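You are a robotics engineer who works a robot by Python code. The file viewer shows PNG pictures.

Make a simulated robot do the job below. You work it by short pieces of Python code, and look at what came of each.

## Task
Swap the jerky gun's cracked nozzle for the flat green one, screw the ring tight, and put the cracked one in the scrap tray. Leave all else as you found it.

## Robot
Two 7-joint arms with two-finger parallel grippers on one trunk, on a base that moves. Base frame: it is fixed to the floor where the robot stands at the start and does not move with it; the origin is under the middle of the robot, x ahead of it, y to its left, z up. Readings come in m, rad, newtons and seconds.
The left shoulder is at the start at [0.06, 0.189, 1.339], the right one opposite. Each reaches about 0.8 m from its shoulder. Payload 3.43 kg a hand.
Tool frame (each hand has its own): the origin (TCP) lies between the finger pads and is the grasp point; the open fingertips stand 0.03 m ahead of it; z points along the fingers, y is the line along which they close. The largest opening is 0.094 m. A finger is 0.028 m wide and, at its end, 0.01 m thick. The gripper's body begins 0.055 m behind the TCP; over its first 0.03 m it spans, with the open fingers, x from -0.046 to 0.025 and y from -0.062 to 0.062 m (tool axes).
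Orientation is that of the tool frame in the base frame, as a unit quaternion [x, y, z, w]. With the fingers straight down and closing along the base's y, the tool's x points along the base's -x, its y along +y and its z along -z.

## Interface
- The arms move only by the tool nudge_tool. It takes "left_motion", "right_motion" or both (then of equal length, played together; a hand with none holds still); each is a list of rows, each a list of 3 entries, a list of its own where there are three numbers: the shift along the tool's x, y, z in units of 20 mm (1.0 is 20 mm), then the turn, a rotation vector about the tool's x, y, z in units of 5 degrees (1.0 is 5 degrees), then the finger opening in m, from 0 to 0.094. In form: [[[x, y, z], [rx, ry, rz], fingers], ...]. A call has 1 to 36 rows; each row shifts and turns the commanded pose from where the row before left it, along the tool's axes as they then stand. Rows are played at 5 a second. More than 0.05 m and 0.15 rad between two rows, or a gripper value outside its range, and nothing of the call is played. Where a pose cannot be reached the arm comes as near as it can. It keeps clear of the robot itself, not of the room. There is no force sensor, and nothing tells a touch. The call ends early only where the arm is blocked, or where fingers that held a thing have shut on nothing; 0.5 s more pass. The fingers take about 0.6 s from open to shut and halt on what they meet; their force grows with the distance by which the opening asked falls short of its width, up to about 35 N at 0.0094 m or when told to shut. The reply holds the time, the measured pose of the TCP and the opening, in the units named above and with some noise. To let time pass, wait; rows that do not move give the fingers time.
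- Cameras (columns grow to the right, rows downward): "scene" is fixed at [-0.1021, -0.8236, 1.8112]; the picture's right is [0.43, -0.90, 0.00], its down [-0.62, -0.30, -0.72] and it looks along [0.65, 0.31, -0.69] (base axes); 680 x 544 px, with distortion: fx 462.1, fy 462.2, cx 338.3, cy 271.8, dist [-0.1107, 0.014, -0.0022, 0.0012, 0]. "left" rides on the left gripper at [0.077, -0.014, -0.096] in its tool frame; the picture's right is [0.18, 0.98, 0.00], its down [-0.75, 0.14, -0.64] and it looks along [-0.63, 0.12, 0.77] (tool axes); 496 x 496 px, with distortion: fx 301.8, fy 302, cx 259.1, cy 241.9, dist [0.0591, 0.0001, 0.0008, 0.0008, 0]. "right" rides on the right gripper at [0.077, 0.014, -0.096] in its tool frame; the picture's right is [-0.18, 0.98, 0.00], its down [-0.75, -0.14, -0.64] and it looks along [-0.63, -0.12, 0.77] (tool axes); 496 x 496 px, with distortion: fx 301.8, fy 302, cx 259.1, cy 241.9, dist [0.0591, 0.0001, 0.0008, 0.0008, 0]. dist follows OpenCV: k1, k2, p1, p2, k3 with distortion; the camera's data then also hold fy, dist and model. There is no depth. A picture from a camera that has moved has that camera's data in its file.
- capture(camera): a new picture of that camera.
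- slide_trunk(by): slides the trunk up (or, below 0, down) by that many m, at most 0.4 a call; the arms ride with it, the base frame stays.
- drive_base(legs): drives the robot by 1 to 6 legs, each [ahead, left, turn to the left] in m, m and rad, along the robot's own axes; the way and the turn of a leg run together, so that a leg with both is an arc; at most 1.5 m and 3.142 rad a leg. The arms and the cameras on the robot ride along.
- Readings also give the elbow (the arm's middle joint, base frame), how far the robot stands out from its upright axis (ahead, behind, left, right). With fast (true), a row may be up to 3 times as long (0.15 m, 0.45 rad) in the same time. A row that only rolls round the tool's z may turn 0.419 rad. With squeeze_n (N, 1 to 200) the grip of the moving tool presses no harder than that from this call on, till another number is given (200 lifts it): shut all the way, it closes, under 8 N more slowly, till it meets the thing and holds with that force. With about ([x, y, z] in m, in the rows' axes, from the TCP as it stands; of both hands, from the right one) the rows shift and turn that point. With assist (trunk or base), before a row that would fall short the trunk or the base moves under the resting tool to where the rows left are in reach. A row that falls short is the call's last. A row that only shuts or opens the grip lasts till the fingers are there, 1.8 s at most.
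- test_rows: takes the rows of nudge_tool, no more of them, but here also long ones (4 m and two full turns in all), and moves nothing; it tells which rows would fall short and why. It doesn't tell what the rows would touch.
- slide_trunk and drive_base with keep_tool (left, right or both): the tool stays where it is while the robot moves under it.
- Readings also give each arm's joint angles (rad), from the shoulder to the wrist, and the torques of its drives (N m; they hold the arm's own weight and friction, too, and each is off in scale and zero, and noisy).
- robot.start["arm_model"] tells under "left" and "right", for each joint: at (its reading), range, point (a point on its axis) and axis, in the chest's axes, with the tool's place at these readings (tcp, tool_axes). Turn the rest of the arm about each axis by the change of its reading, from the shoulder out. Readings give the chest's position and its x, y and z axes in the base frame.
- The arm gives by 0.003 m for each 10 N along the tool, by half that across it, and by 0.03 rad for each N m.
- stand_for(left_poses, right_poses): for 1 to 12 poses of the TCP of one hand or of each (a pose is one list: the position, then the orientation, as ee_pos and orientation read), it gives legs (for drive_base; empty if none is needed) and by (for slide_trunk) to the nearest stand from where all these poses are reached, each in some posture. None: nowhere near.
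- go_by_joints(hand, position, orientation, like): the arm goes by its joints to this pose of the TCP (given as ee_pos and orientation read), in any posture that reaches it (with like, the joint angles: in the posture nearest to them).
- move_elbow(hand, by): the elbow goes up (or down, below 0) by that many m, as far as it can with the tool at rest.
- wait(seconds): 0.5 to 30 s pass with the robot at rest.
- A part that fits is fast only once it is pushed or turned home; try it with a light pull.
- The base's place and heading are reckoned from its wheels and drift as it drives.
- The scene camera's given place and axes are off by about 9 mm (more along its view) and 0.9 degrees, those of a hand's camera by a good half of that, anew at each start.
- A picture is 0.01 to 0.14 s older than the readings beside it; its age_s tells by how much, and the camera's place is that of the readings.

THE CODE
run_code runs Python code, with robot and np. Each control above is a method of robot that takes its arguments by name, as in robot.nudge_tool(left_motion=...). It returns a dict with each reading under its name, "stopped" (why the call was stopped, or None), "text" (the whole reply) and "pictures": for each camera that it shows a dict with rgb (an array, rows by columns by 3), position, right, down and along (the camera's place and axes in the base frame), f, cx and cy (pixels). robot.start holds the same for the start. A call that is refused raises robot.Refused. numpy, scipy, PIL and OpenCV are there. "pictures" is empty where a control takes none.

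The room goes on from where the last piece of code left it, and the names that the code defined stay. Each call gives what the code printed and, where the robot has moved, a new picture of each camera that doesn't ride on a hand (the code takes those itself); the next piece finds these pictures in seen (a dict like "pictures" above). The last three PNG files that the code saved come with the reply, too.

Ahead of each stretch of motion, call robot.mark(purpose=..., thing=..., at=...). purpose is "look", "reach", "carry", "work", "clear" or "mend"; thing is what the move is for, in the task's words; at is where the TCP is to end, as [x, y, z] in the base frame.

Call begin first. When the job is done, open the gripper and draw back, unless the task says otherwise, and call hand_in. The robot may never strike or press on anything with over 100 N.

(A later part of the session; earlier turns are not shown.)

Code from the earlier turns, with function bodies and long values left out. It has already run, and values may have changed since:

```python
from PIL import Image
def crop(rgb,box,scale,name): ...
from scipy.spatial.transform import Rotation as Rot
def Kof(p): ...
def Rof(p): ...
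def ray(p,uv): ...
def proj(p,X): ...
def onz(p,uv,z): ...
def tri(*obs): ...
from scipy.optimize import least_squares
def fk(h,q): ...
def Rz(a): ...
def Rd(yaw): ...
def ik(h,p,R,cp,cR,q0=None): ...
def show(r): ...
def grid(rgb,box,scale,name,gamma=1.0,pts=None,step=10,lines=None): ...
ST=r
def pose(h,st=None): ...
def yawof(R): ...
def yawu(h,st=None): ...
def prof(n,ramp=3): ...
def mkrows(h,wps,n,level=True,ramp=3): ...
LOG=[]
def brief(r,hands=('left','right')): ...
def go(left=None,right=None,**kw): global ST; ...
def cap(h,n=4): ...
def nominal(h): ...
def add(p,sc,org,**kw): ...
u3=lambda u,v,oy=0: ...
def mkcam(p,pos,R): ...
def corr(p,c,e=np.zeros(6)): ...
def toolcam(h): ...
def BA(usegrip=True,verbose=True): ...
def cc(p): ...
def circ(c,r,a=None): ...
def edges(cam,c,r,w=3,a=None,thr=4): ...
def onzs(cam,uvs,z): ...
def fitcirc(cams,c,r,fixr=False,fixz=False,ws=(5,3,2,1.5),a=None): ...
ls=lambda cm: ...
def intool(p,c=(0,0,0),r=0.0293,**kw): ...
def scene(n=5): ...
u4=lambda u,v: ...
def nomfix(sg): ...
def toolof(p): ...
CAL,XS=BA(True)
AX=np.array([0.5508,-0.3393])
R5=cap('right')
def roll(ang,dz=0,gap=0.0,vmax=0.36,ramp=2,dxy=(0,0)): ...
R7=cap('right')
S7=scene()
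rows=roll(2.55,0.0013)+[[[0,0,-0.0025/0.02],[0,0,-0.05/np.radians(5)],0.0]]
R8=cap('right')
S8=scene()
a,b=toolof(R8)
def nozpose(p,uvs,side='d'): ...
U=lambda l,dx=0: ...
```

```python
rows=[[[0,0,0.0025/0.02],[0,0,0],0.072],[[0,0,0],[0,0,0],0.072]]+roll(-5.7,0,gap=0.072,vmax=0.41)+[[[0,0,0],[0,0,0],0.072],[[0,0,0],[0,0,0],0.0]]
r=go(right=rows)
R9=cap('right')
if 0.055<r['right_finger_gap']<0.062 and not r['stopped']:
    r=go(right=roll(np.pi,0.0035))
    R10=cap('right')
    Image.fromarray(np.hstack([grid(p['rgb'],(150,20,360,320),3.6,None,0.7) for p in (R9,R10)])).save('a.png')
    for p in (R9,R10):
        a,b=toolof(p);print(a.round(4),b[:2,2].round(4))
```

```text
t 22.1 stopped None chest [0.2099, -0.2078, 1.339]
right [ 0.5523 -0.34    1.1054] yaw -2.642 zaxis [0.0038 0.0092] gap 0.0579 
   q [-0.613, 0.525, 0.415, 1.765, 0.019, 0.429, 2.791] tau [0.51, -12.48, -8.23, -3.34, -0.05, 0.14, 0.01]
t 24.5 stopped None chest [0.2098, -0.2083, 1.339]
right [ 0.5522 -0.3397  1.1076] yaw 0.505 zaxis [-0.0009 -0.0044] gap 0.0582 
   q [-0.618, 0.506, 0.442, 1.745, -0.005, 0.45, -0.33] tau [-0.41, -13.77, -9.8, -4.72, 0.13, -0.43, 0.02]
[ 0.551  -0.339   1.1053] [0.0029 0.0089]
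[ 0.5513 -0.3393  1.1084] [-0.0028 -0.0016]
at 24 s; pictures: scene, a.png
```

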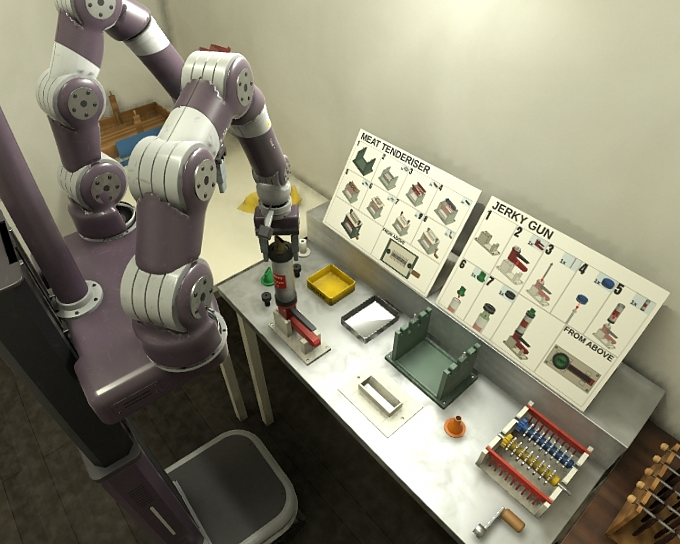

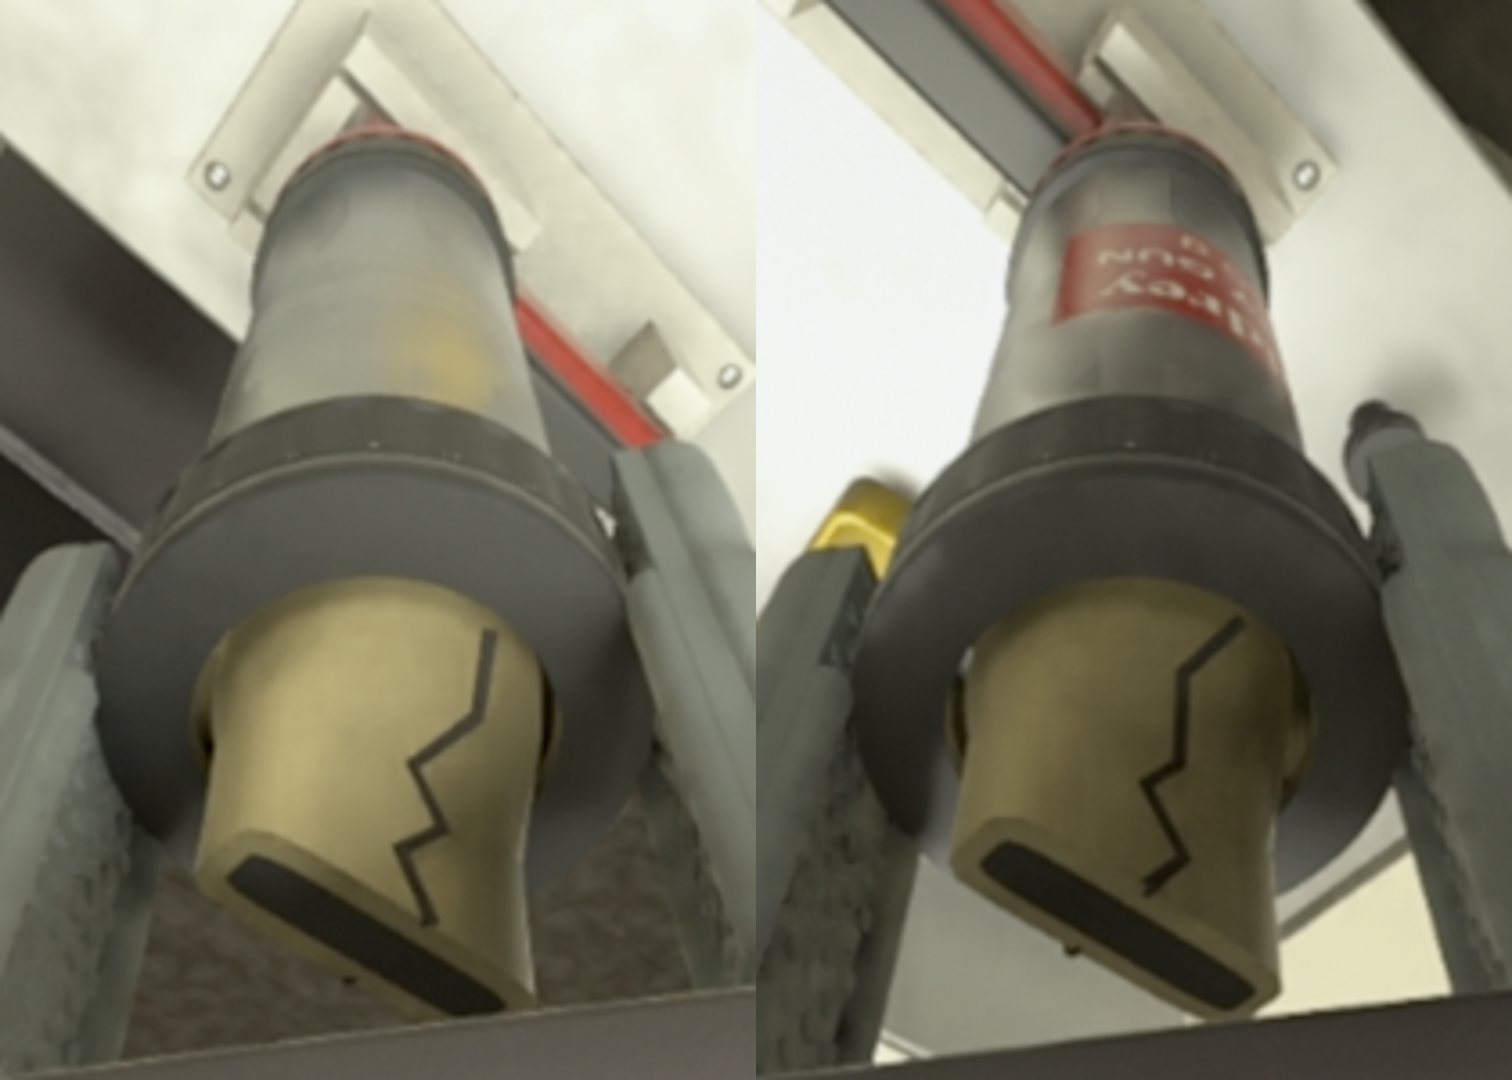

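```python
print(nozpose(R9,U([(491,632),(480,718),(413,765),(444,828),(400,851)])))
print(nozpose(R10,U([(1241,619),(1184,672),(1179,764),(1146,783),(1186,858)],756),'c'))
r=go(right=roll(2.56,0.0013))
R11=cap('right')
Image.fromarray(np.hstack([grid(p['rgb'],(150,20,360,320),3.6,None,0.7) for p in (R8,R11)])).save('a.png')
a,b=toolof(R11);print(a.round(4),b[:2,2].round(4))
S11=scene();Image.fromarray(np.hstack([grid(p,(235,200,345,370),6,None) for p in (S8,S11)])).save('b.png')
```

```text
(array([ 0.0001,  0.0005,  0.0033, -2.6376]), np.float64(-2.641), np.float64(1.5))
(array([ 0.0002, -0.0004,  0.0051,  0.4956]), np.float64(0.507), np.float64(2.4))
t 26.7 stopped None chest [0.2106, -0.2072, 1.3395]
right [ 0.5526 -0.3392  1.1098] yaw 3.062 zaxis [-0.0038  0.0062] gap 0.0582 
   q [-0.614, 0.531, 0.396, 1.772, 0.012, 0.445, -2.904] tau [0.27, -13.87, -9.86, -4.42, 0.03, -0.01, -0.05]
[ 0.5521 -0.3385  1.1091] [-0.0042  0.0058]
at 27 s; pictures: scene, a.png, b.png
```

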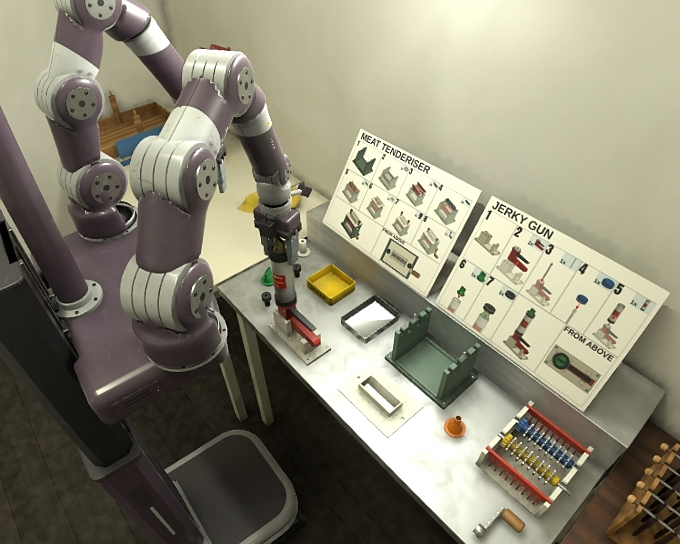

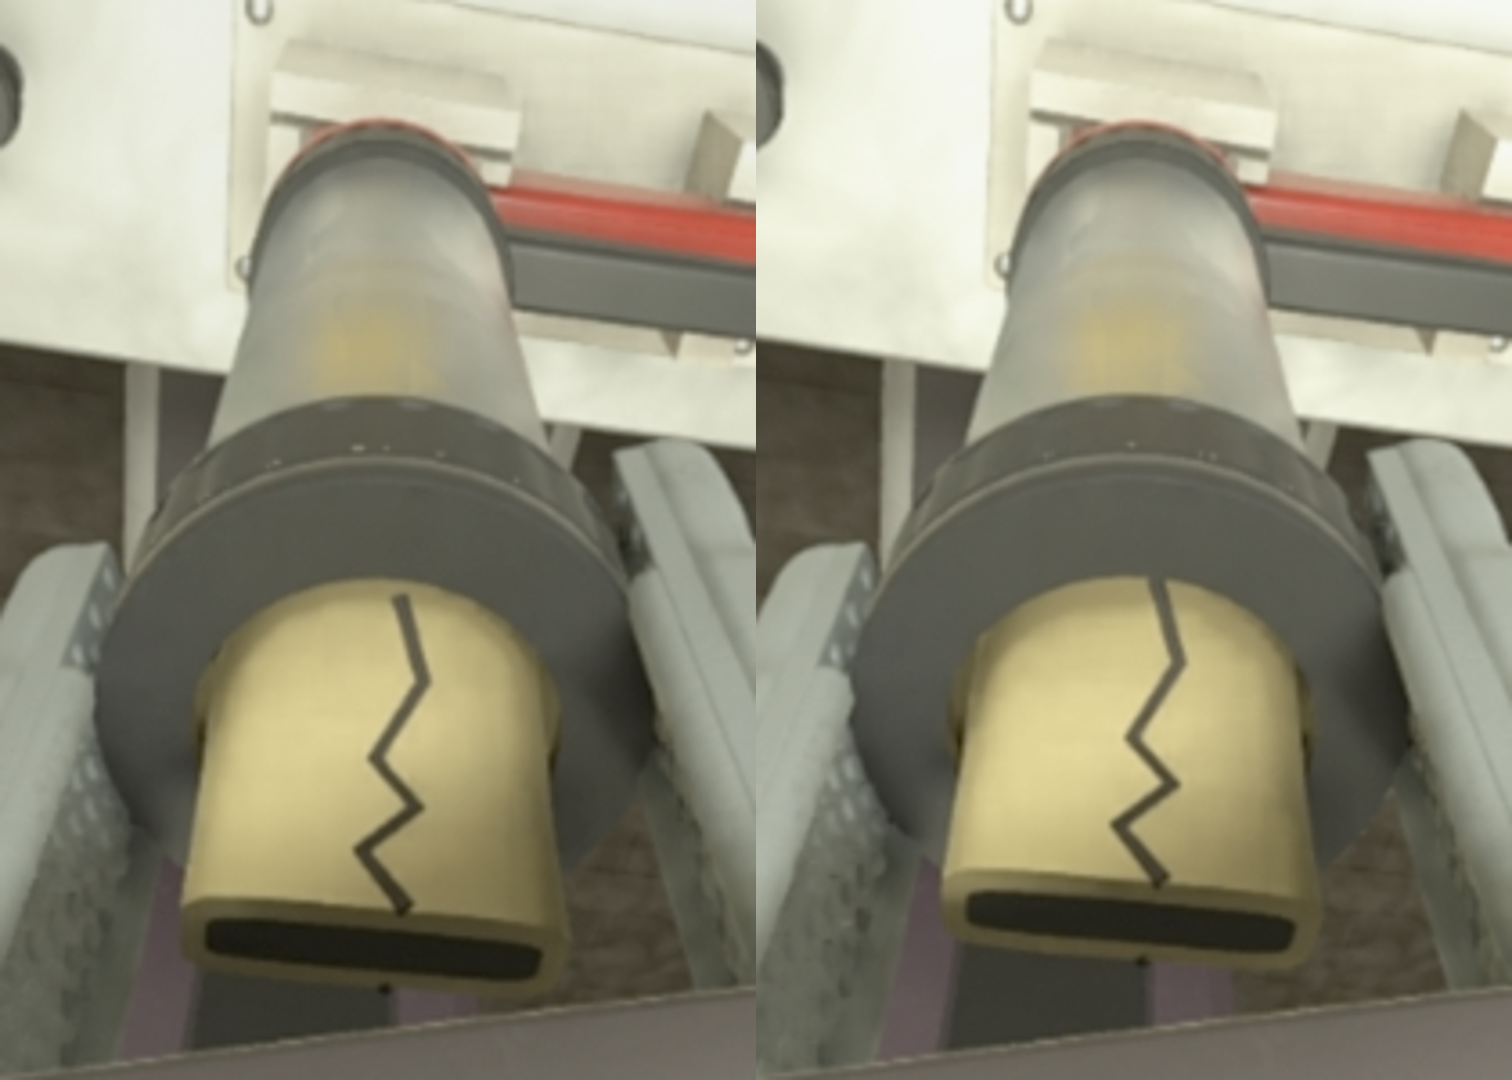

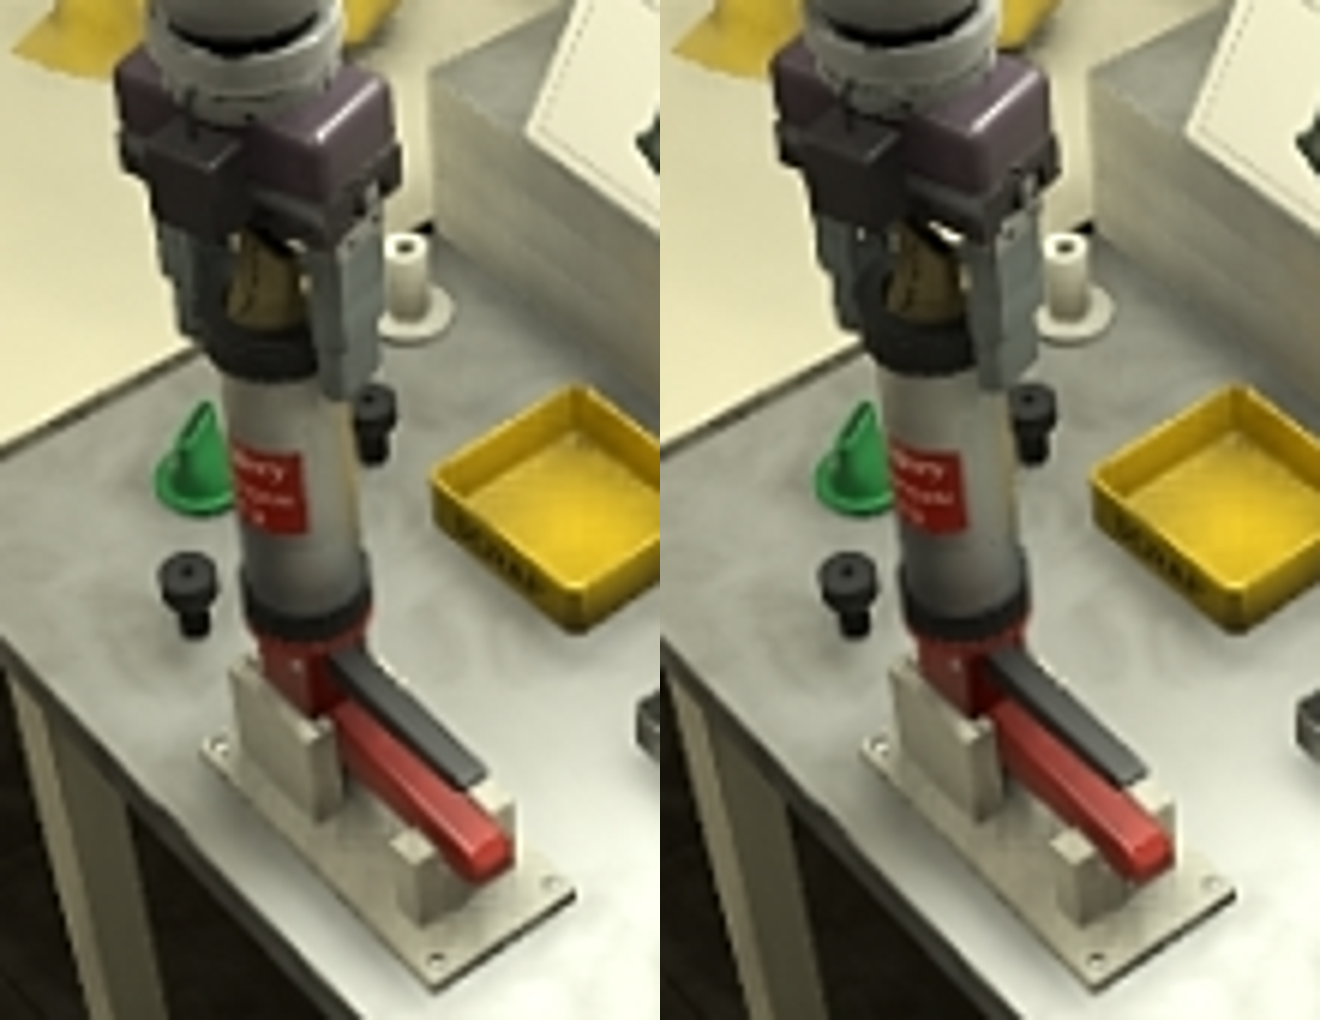

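```python
print(nozpose(R11,[None]+U([(1180,662),(1132,738),(1174,784),(1117,824)],756)))
print(nozpose(R8,[None]+U([(1180,682),(1130,758),(1175,807),(1116,850)],756)))
def jac(h,q):
    J=np.zeros((6,7));p,R,_=fk(h,q)
    for i in range(7):
        d=np.array(q,float);d[i]+=1e-5;p2,R2_,_=fk(h,d);J[:3,i]=(p2-p)/1e-5;J[3:,i]=Rot.from_matrix(R2_@R.T).as_rotvec()/1e-5
    return J
print(jac('right',ST['right_joint angles']).round(3))
for l in LOG[2:]:
    p,R,_=fk('right',l['right_joint angles']);print(l['time_s'],(np.array(l['chest position'])+np.array(l['chest axes']).T@p).round(4),l['right_joint torques'])
```

```text
(array([0.0001, 0.0007, 0.0066, 3.0722]), np.float64(3.064), np.float64(2.4))
(array([0.0001, 0.0007, 0.0033, 3.0686]), np.float64(3.06), np.float64(2.3))
[[ 0.217 -0.188 -0.3   -0.355 -0.05  -0.169 -0.   ]
 [-0.306 -0.133 -0.212 -0.25   0.073 -0.116  0.   ]
 [ 0.    -0.375 -0.294 -0.147  0.     0.001  0.   ]
 [ 0.001 -0.576 -0.576 -0.576  0.351 -0.567 -0.004]
 [-0.001  0.817  0.817  0.817  0.246  0.824  0.002]
 [-1.    -0.001 -0.001 -0.001 -0.904  0.004 -1.   ]]
10.1 [ 0.5509 -0.3383  1.103 ] [0.12, -12.73, -8.27, -3.39, 0.07, -0.1, 0.01]
11.1 [ 0.5513 -0.3392  1.103 ] [0.33, -12.81, -8.52, -3.76, 0.14, -0.18, -0.05]
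12.7 [ 0.5515 -0.339   1.1035] [0.21, -13.29, -8.5, -3.5, 0.13, -0.29, -0.03]
14.6 [ 0.5522 -0.3384  1.1048] [-0.4, -13.34, -8.51, -3.74, 0.1, -0.38, 0.02]
17.0 [ 0.5519 -0.3385  1.1064] [0.03, -15.05, -10.13, -4.68, 0.12, -0.48, -0.07]
22.1 [ 0.5518 -0.3389  1.1067] [0.51, -12.48, -8.23, -3.34, -0.05, 0.14, 0.01]
24.5 [ 0.5506 -0.3396  1.1087] [-0.41, -13.77, -9.8, -4.72, 0.13, -0.43, 0.02]
26.7 [ 0.5518 -0.3385  1.1094] [0.27, -13.87, -9.86, -4.42, 0.03, -0.01, -0.05]
at 27 s; pictures: none, as the robot has not moved
```

```python
rows=[[[0,0,0.0023/0.02],[0,0,0],0.072],[[0,0,0],[0,0,0],0.072]]+roll(-5.7,0,gap=0.072,vmax=0.41)+[[[0,0,0],[0,0,0],0.0]]
r=go(right=rows)
R12=cap('right')
def fkz(h,l=None):
    l=l or ST;p,R,_=fk(h,l[h+'_joint angles']);return (np.array(l['chest position'])+np.array(l['chest axes']).T@p).round(4)
print(fkz('right'))
if 0.055<r['right_finger_gap']<0.062 and not r['stopped']:
    r=go(right=roll(np.pi,0.004));print(fkz('right'))
    R13=cap('right')
    Image.fromarray(np.hstack([grid(p['rgb'],(150,20,360,320),3.6,None,0.7) for p in (R12,R13)])).save('a.png')
```

```text
t 31.4 stopped None chest [0.2104, -0.2068, 1.3395]
right [ 0.5516 -0.3414  1.1092] yaw -2.639 zaxis [0.0024 0.0068] gap 0.059 
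   q [-0.611, 0.511, 0.433, 1.754, 0.017, 0.438, 2.789] tau [0.5, -12.72, -8.22, -3.25, 0.04, 0.0, -0.03]
[ 0.552  -0.3388  1.1088]
t 33.9 stopped None chest [0.2102, -0.2082, 1.341]
right [ 0.5519 -0.3403  1.1104] yaw 0.504 zaxis [-0.0024  0.0014] gap 0.0586 
   q [-0.614, 0.534, 0.387, 1.782, 0.005, 0.44, -0.34] tau [-0.53, -14.95, -9.72, -4.41, 0.06, -0.45, 0.0]
[ 0.5509 -0.3401  1.1111]
at 34 s; pictures: scene, a.png
```

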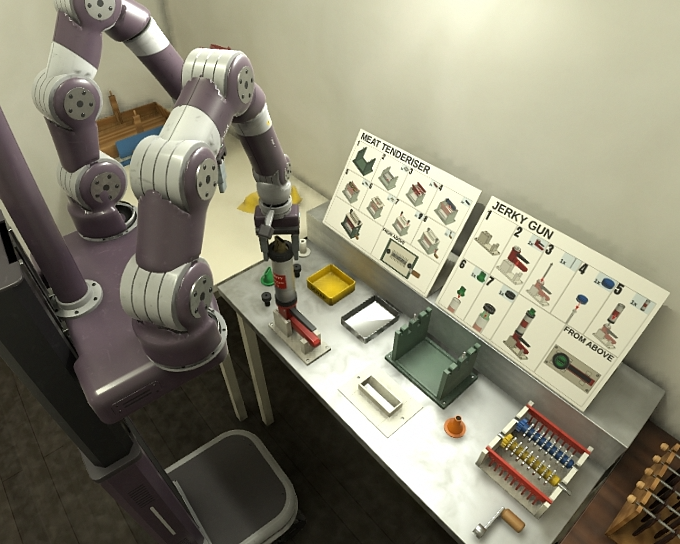

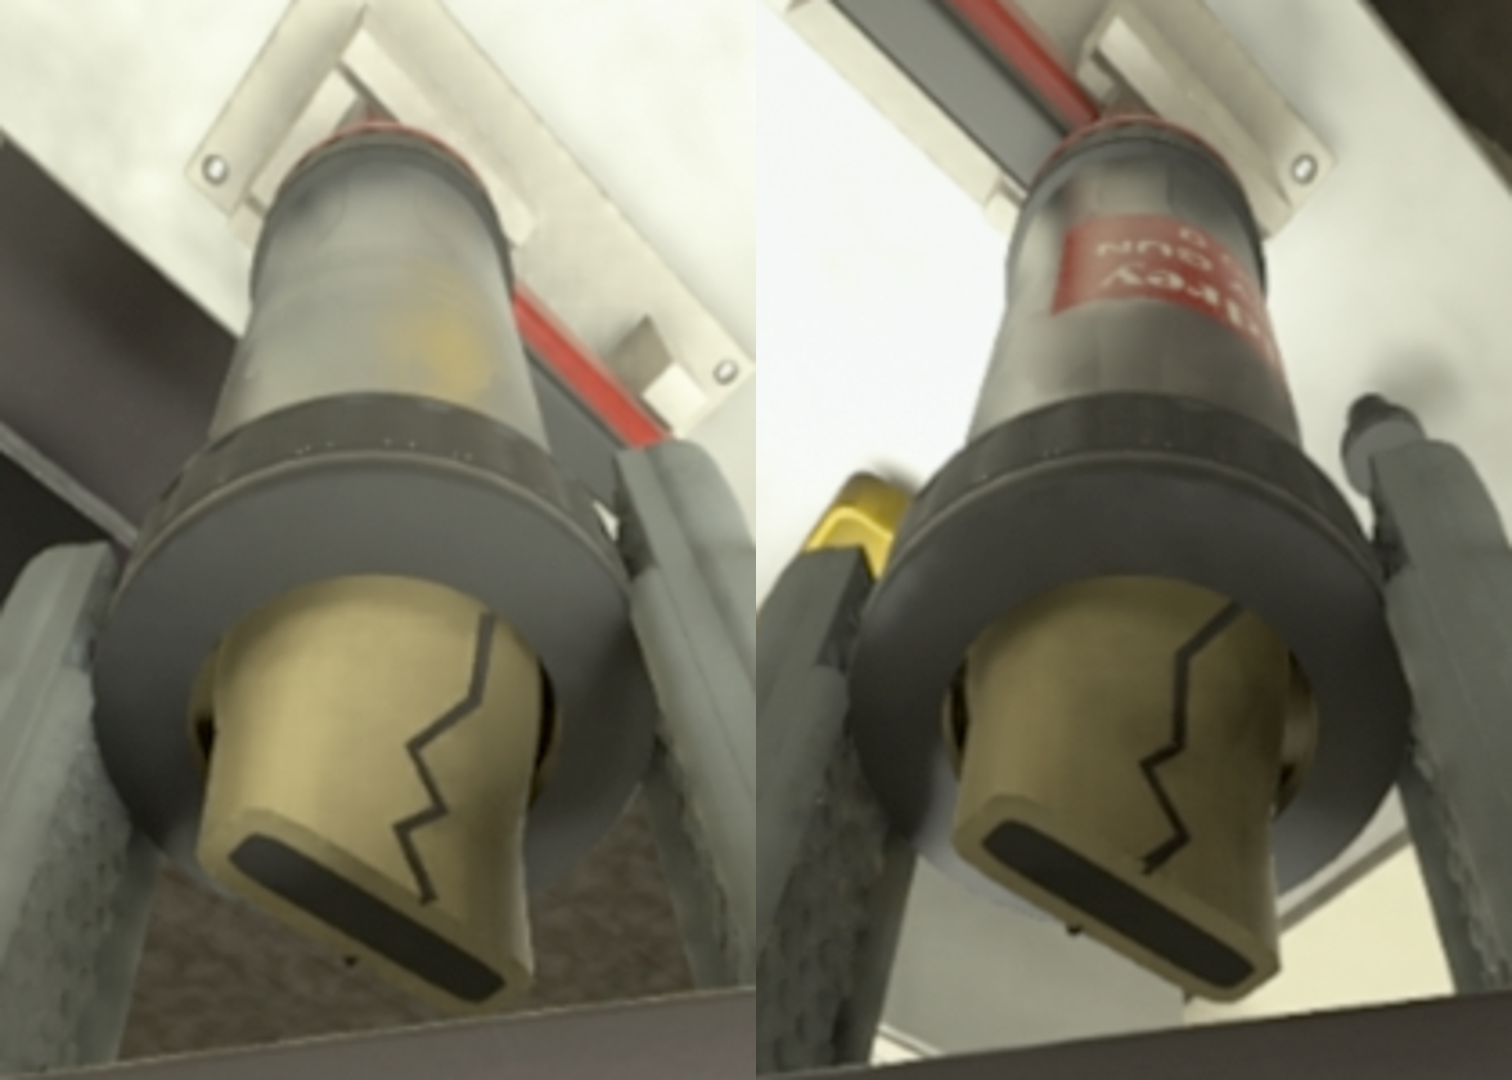

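```python
print(nozpose(R12,[None]+U([(476,701),(411,747),(441,809),(398,830)])))
print(nozpose(R13,[None]+U([(1182,656),(1178,746),(1146,764),(1184,839)],756),'c'))
r=go(right=roll(2.56,0.0013));print(fkz('right'))
R14=cap('right')
Image.fromarray(np.hstack([grid(p['rgb'],(150,20,360,320),3.6,None,0.7) for p in (R11,R14)])).save('a.png')
S14=scene();Image.fromarray(np.hstack([grid(p,(235,200,345,370),6,None) for p in (S11,S14)])).save('b.png')
```

```text
(array([ 0.0001,  0.0003,  0.006 , -2.6466]), np.float64(-2.64), np.float64(1.2))
(array([ 0.0001, -0.0004,  0.0078,  0.479 ]), np.float64(0.504), np.float64(2.1))
t 36.2 stopped None chest [0.2103, -0.2082, 1.341]
right [ 0.5525 -0.3408  1.1124] yaw 3.058 zaxis [-0.0017  0.0061] gap 0.0586 
   q [-0.614, 0.511, 0.417, 1.763, 0.012, 0.45, -2.901] tau [-0.13, -13.91, -10.01, -4.5, -0.04, -0.09, -0.04]
[ 0.5513 -0.3395  1.1136]
at 36 s; pictures: scene, a.png, b.png
```

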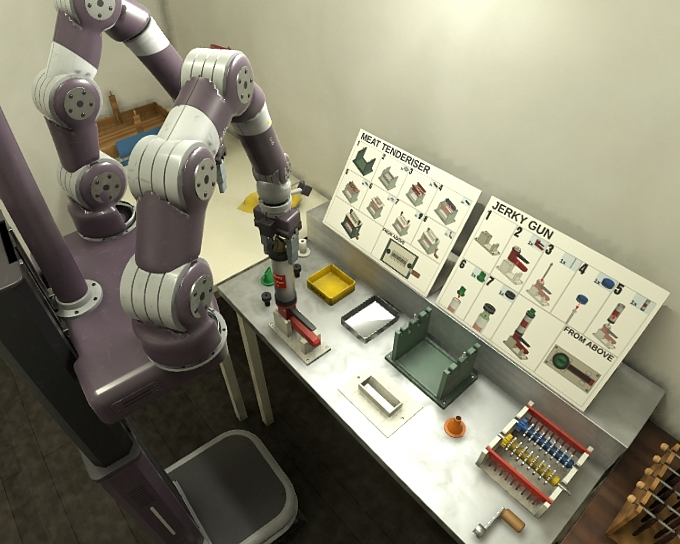

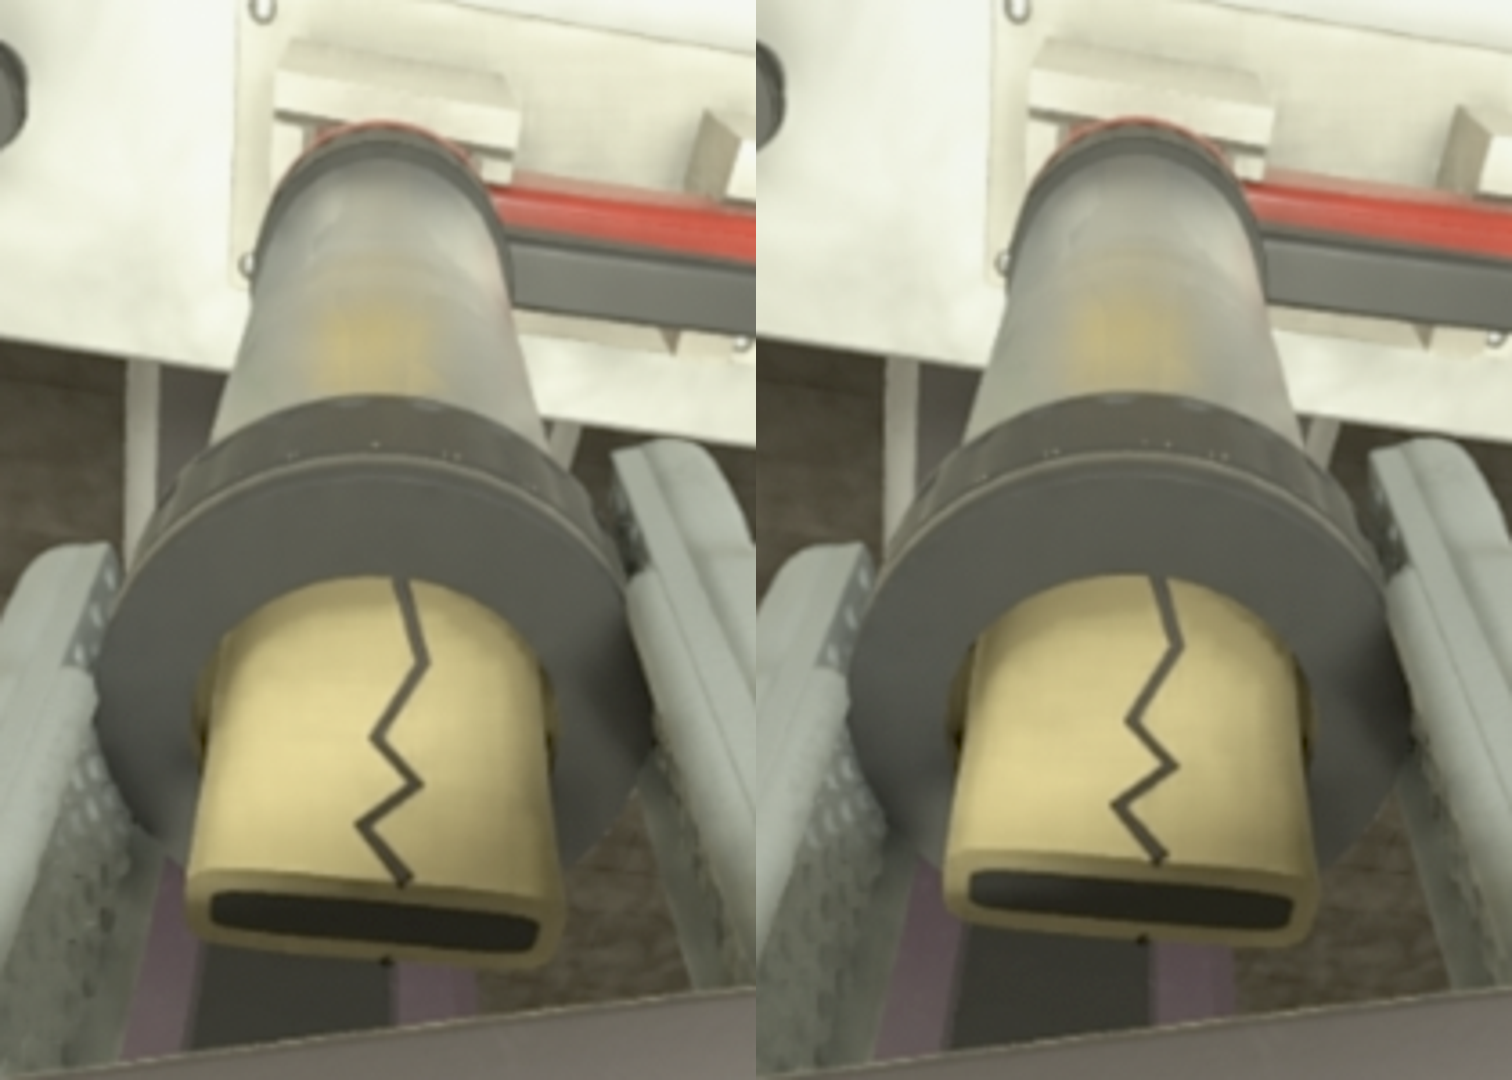

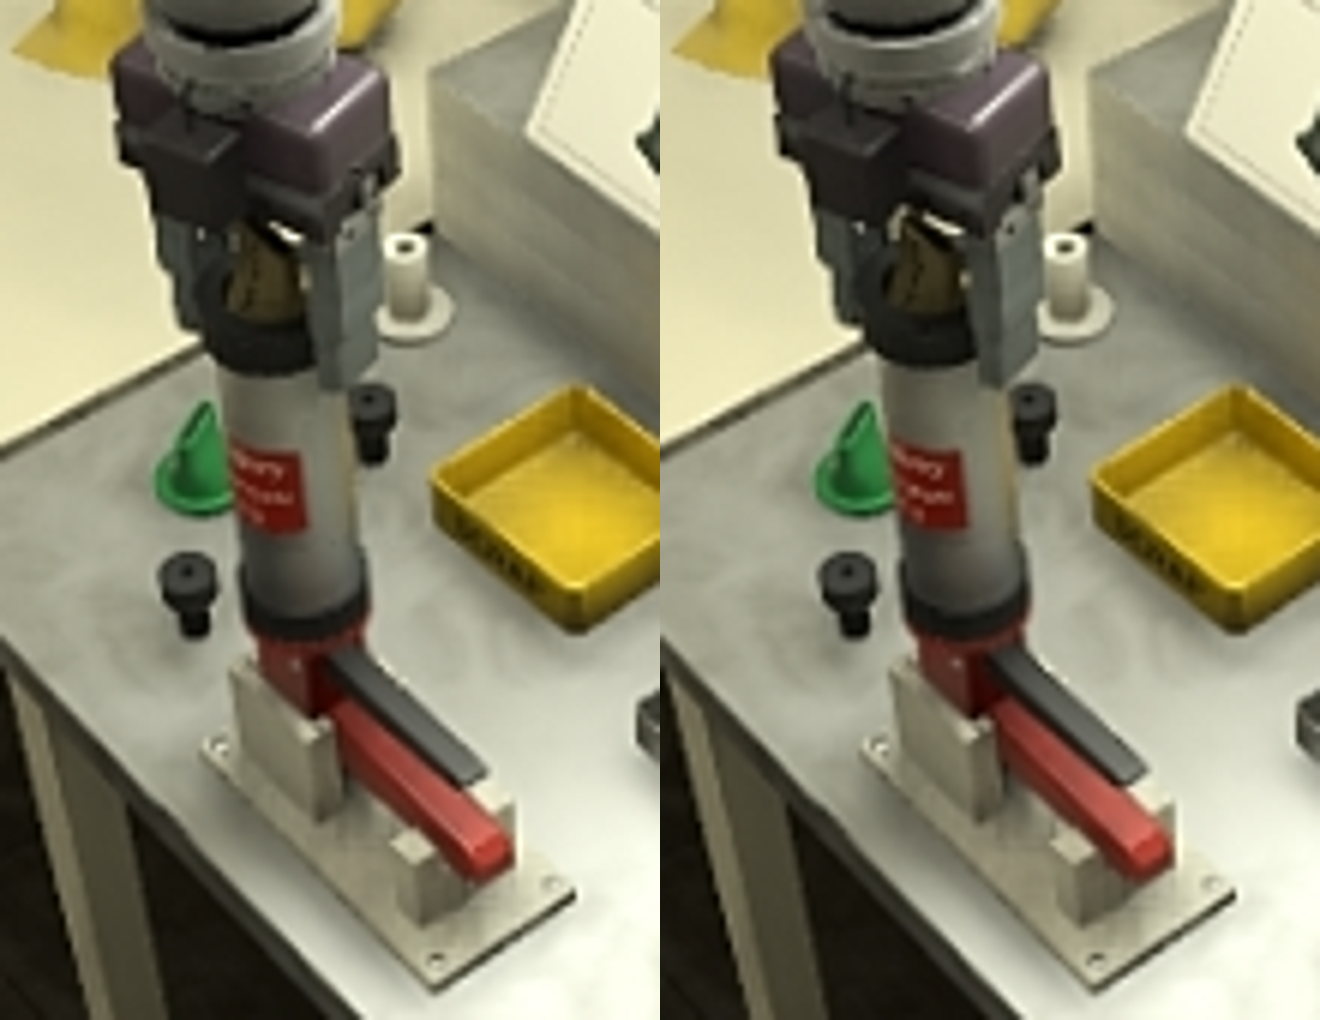

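```python
print(nozpose(R14,[None]+U([(1178,645),(1131,720),(1172,766),(1116,804)],756)))
rows=[[[0,0,0.0028/0.02],[0,0,0],0.0],[[0,0,0],[0,0,0],0.072]]+roll(-5.7,0,gap=0.072,vmax=0.41)+[[[0,0,0],[0,0,0],0.0]]
r=go(right=rows)
R15=cap('right');print(fkz('right'))
if 0.055<r['right_finger_gap']<0.062 and not r['stopped']:
    r=go(right=roll(np.pi,0.0035));print(fkz('right'))
    R16=cap('right')
    Image.fromarray(np.hstack([grid(p['rgb'],(150,20,360,320),3.6,None,0.7) for p in (R15,R16)])).save('a.png')
    S16=scene();Image.fromarray(np.hstack([grid(p,(235,200,345,370),6,None) for p in (S7,S16)])).save('b.png')
```

```text
(array([0.0001, 0.0007, 0.0094, 3.0651]), np.float64(3.058), np.float64(2.7))
t 41.3 stopped None chest [0.21, -0.208, 1.341]
right [ 0.5525 -0.3404  1.1107] yaw -2.634 zaxis [-0.0039  0.0072] gap 0.0581 
   q [-0.613, 0.501, 0.447, 1.742, 0.014, 0.452, 2.787] tau [0.57, -12.89, -8.34, -3.33, 0.0, -0.02, -0.01]
[ 0.551  -0.3395  1.1116]
t 43.7 stopped None chest [0.2099, -0.2066, 1.3425]
right [ 0.5529 -0.34    1.1156] yaw 0.507 zaxis [-0.001   0.0039] gap 0.0581 
   q [-0.616, 0.513, 0.414, 1.761, 0.009, 0.454, -0.346] tau [-0.11, -11.95, -8.54, -3.75, -0.01, 0.09, -0.01]
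[ 0.5516 -0.3373  1.1156]
at 44 s; pictures: scene, a.png, b.png
```

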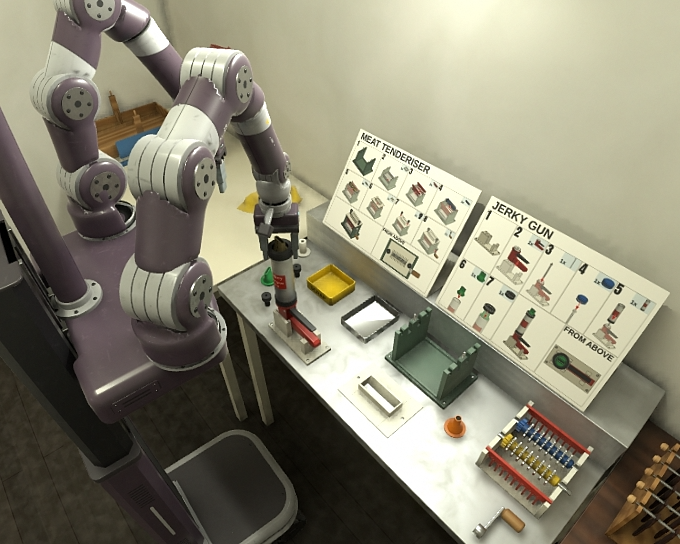

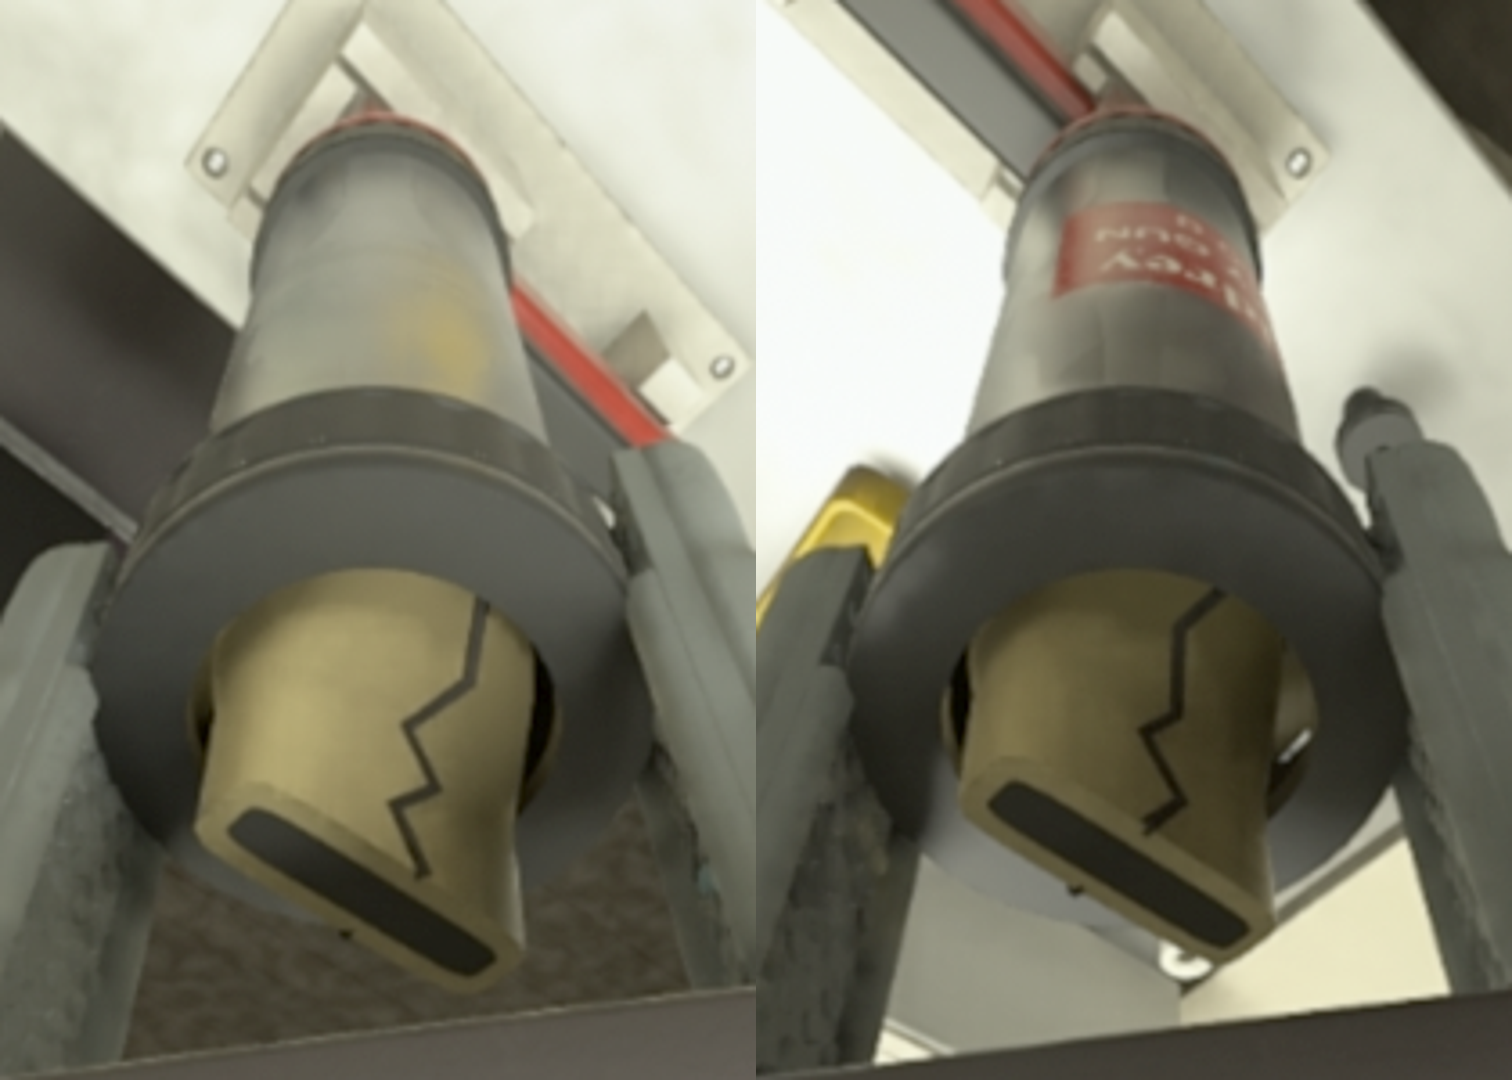

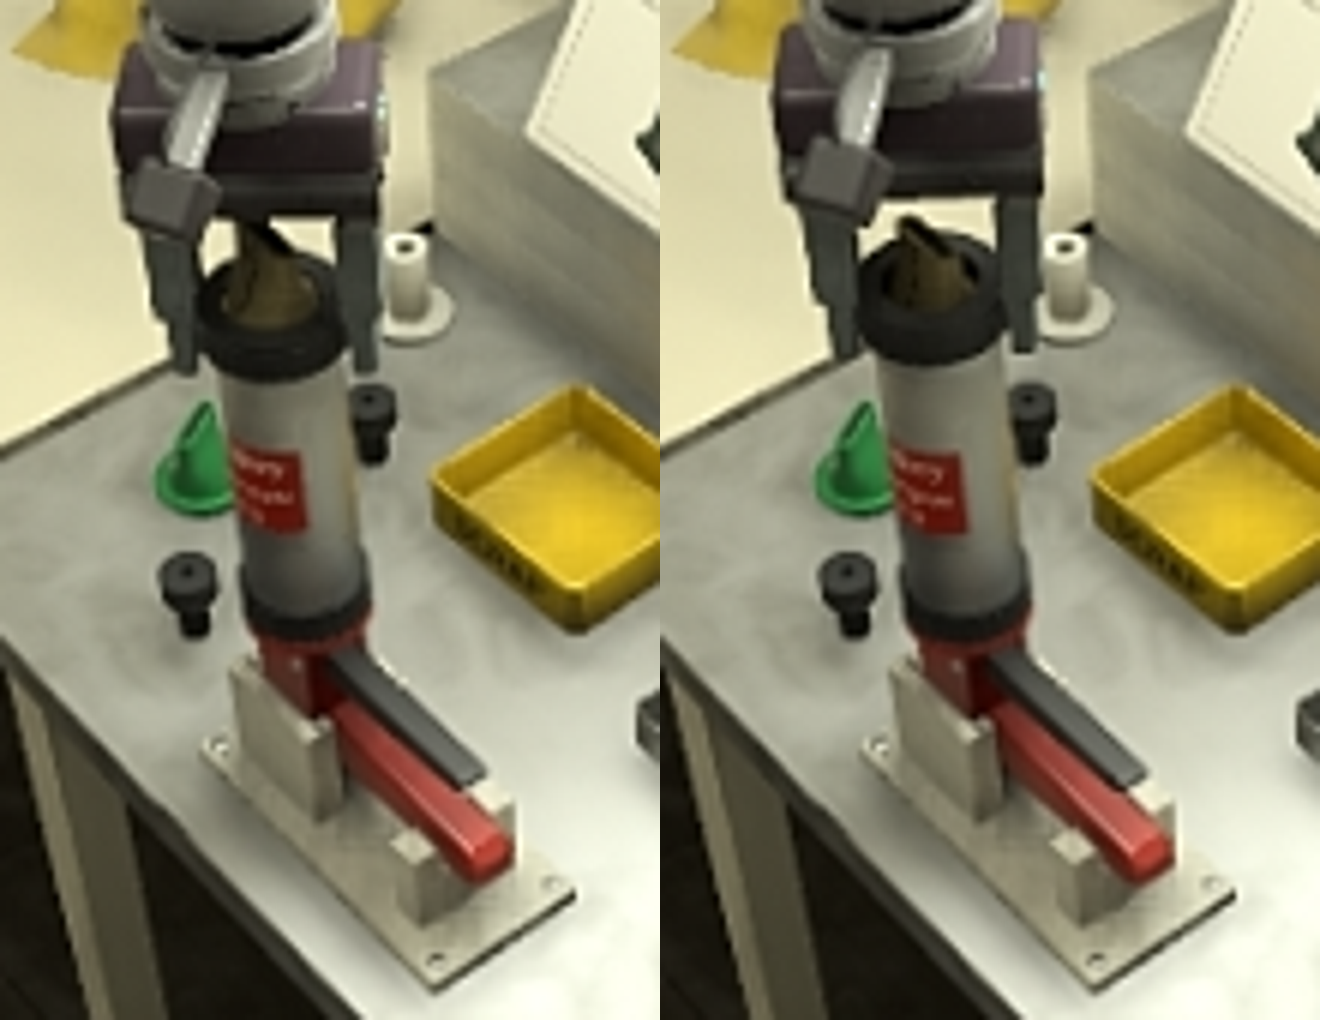

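```python
print(nozpose(R15,[None]+U([(470,682),(407,726),(437,787),(393,806)])))
print(nozpose(R16,[None]+U([(1180,630),(1176,715),(1145,732),(1182,801)],756),'c'))
robot.mark(purpose='carry',thing="jerky gun's ring (lift it off and hold it aside)",at=[0.47,-0.605,1.19])
r=go(right=[[[0,0,-d/0.02],[0,0,0],0.0] for d in (0.003,0.005,0.004)]);print(fkz('right'))
R17=cap('right')
Image.fromarray(np.hstack([grid(p['rgb'],(150,20,360,320),3.6,None,0.7) for p in (R16,R17)])).save('a.png')
S17=scene();Image.fromarray(np.hstack([grid(p,(235,200,345,370),6,None) for p in (S16,S17)])).save('b.png')
```

```text
(array([ 0.0001,  0.    ,  0.0093, -2.6527]), np.float64(-2.636), np.float64(1.3))
(array([ 0.    , -0.0005,  0.0131,  0.4799]), np.float64(0.508), np.float64(2.2))
t 44.6 stopped None chest [0.2097, -0.2066, 1.3425]
right [ 0.5522 -0.3403  1.127 ] yaw 0.505 zaxis [-0.0015  0.0058] gap 0.0581 
   q [-0.614, 0.485, 0.403, 1.773, 0.007, 0.482, -0.344] tau [0.02, -11.88, -8.53, -3.87, 0.03, 0.03, 0.02]
[ 0.5508 -0.3383  1.1276]
at 45 s; pictures: scene, a.png, b.png
```

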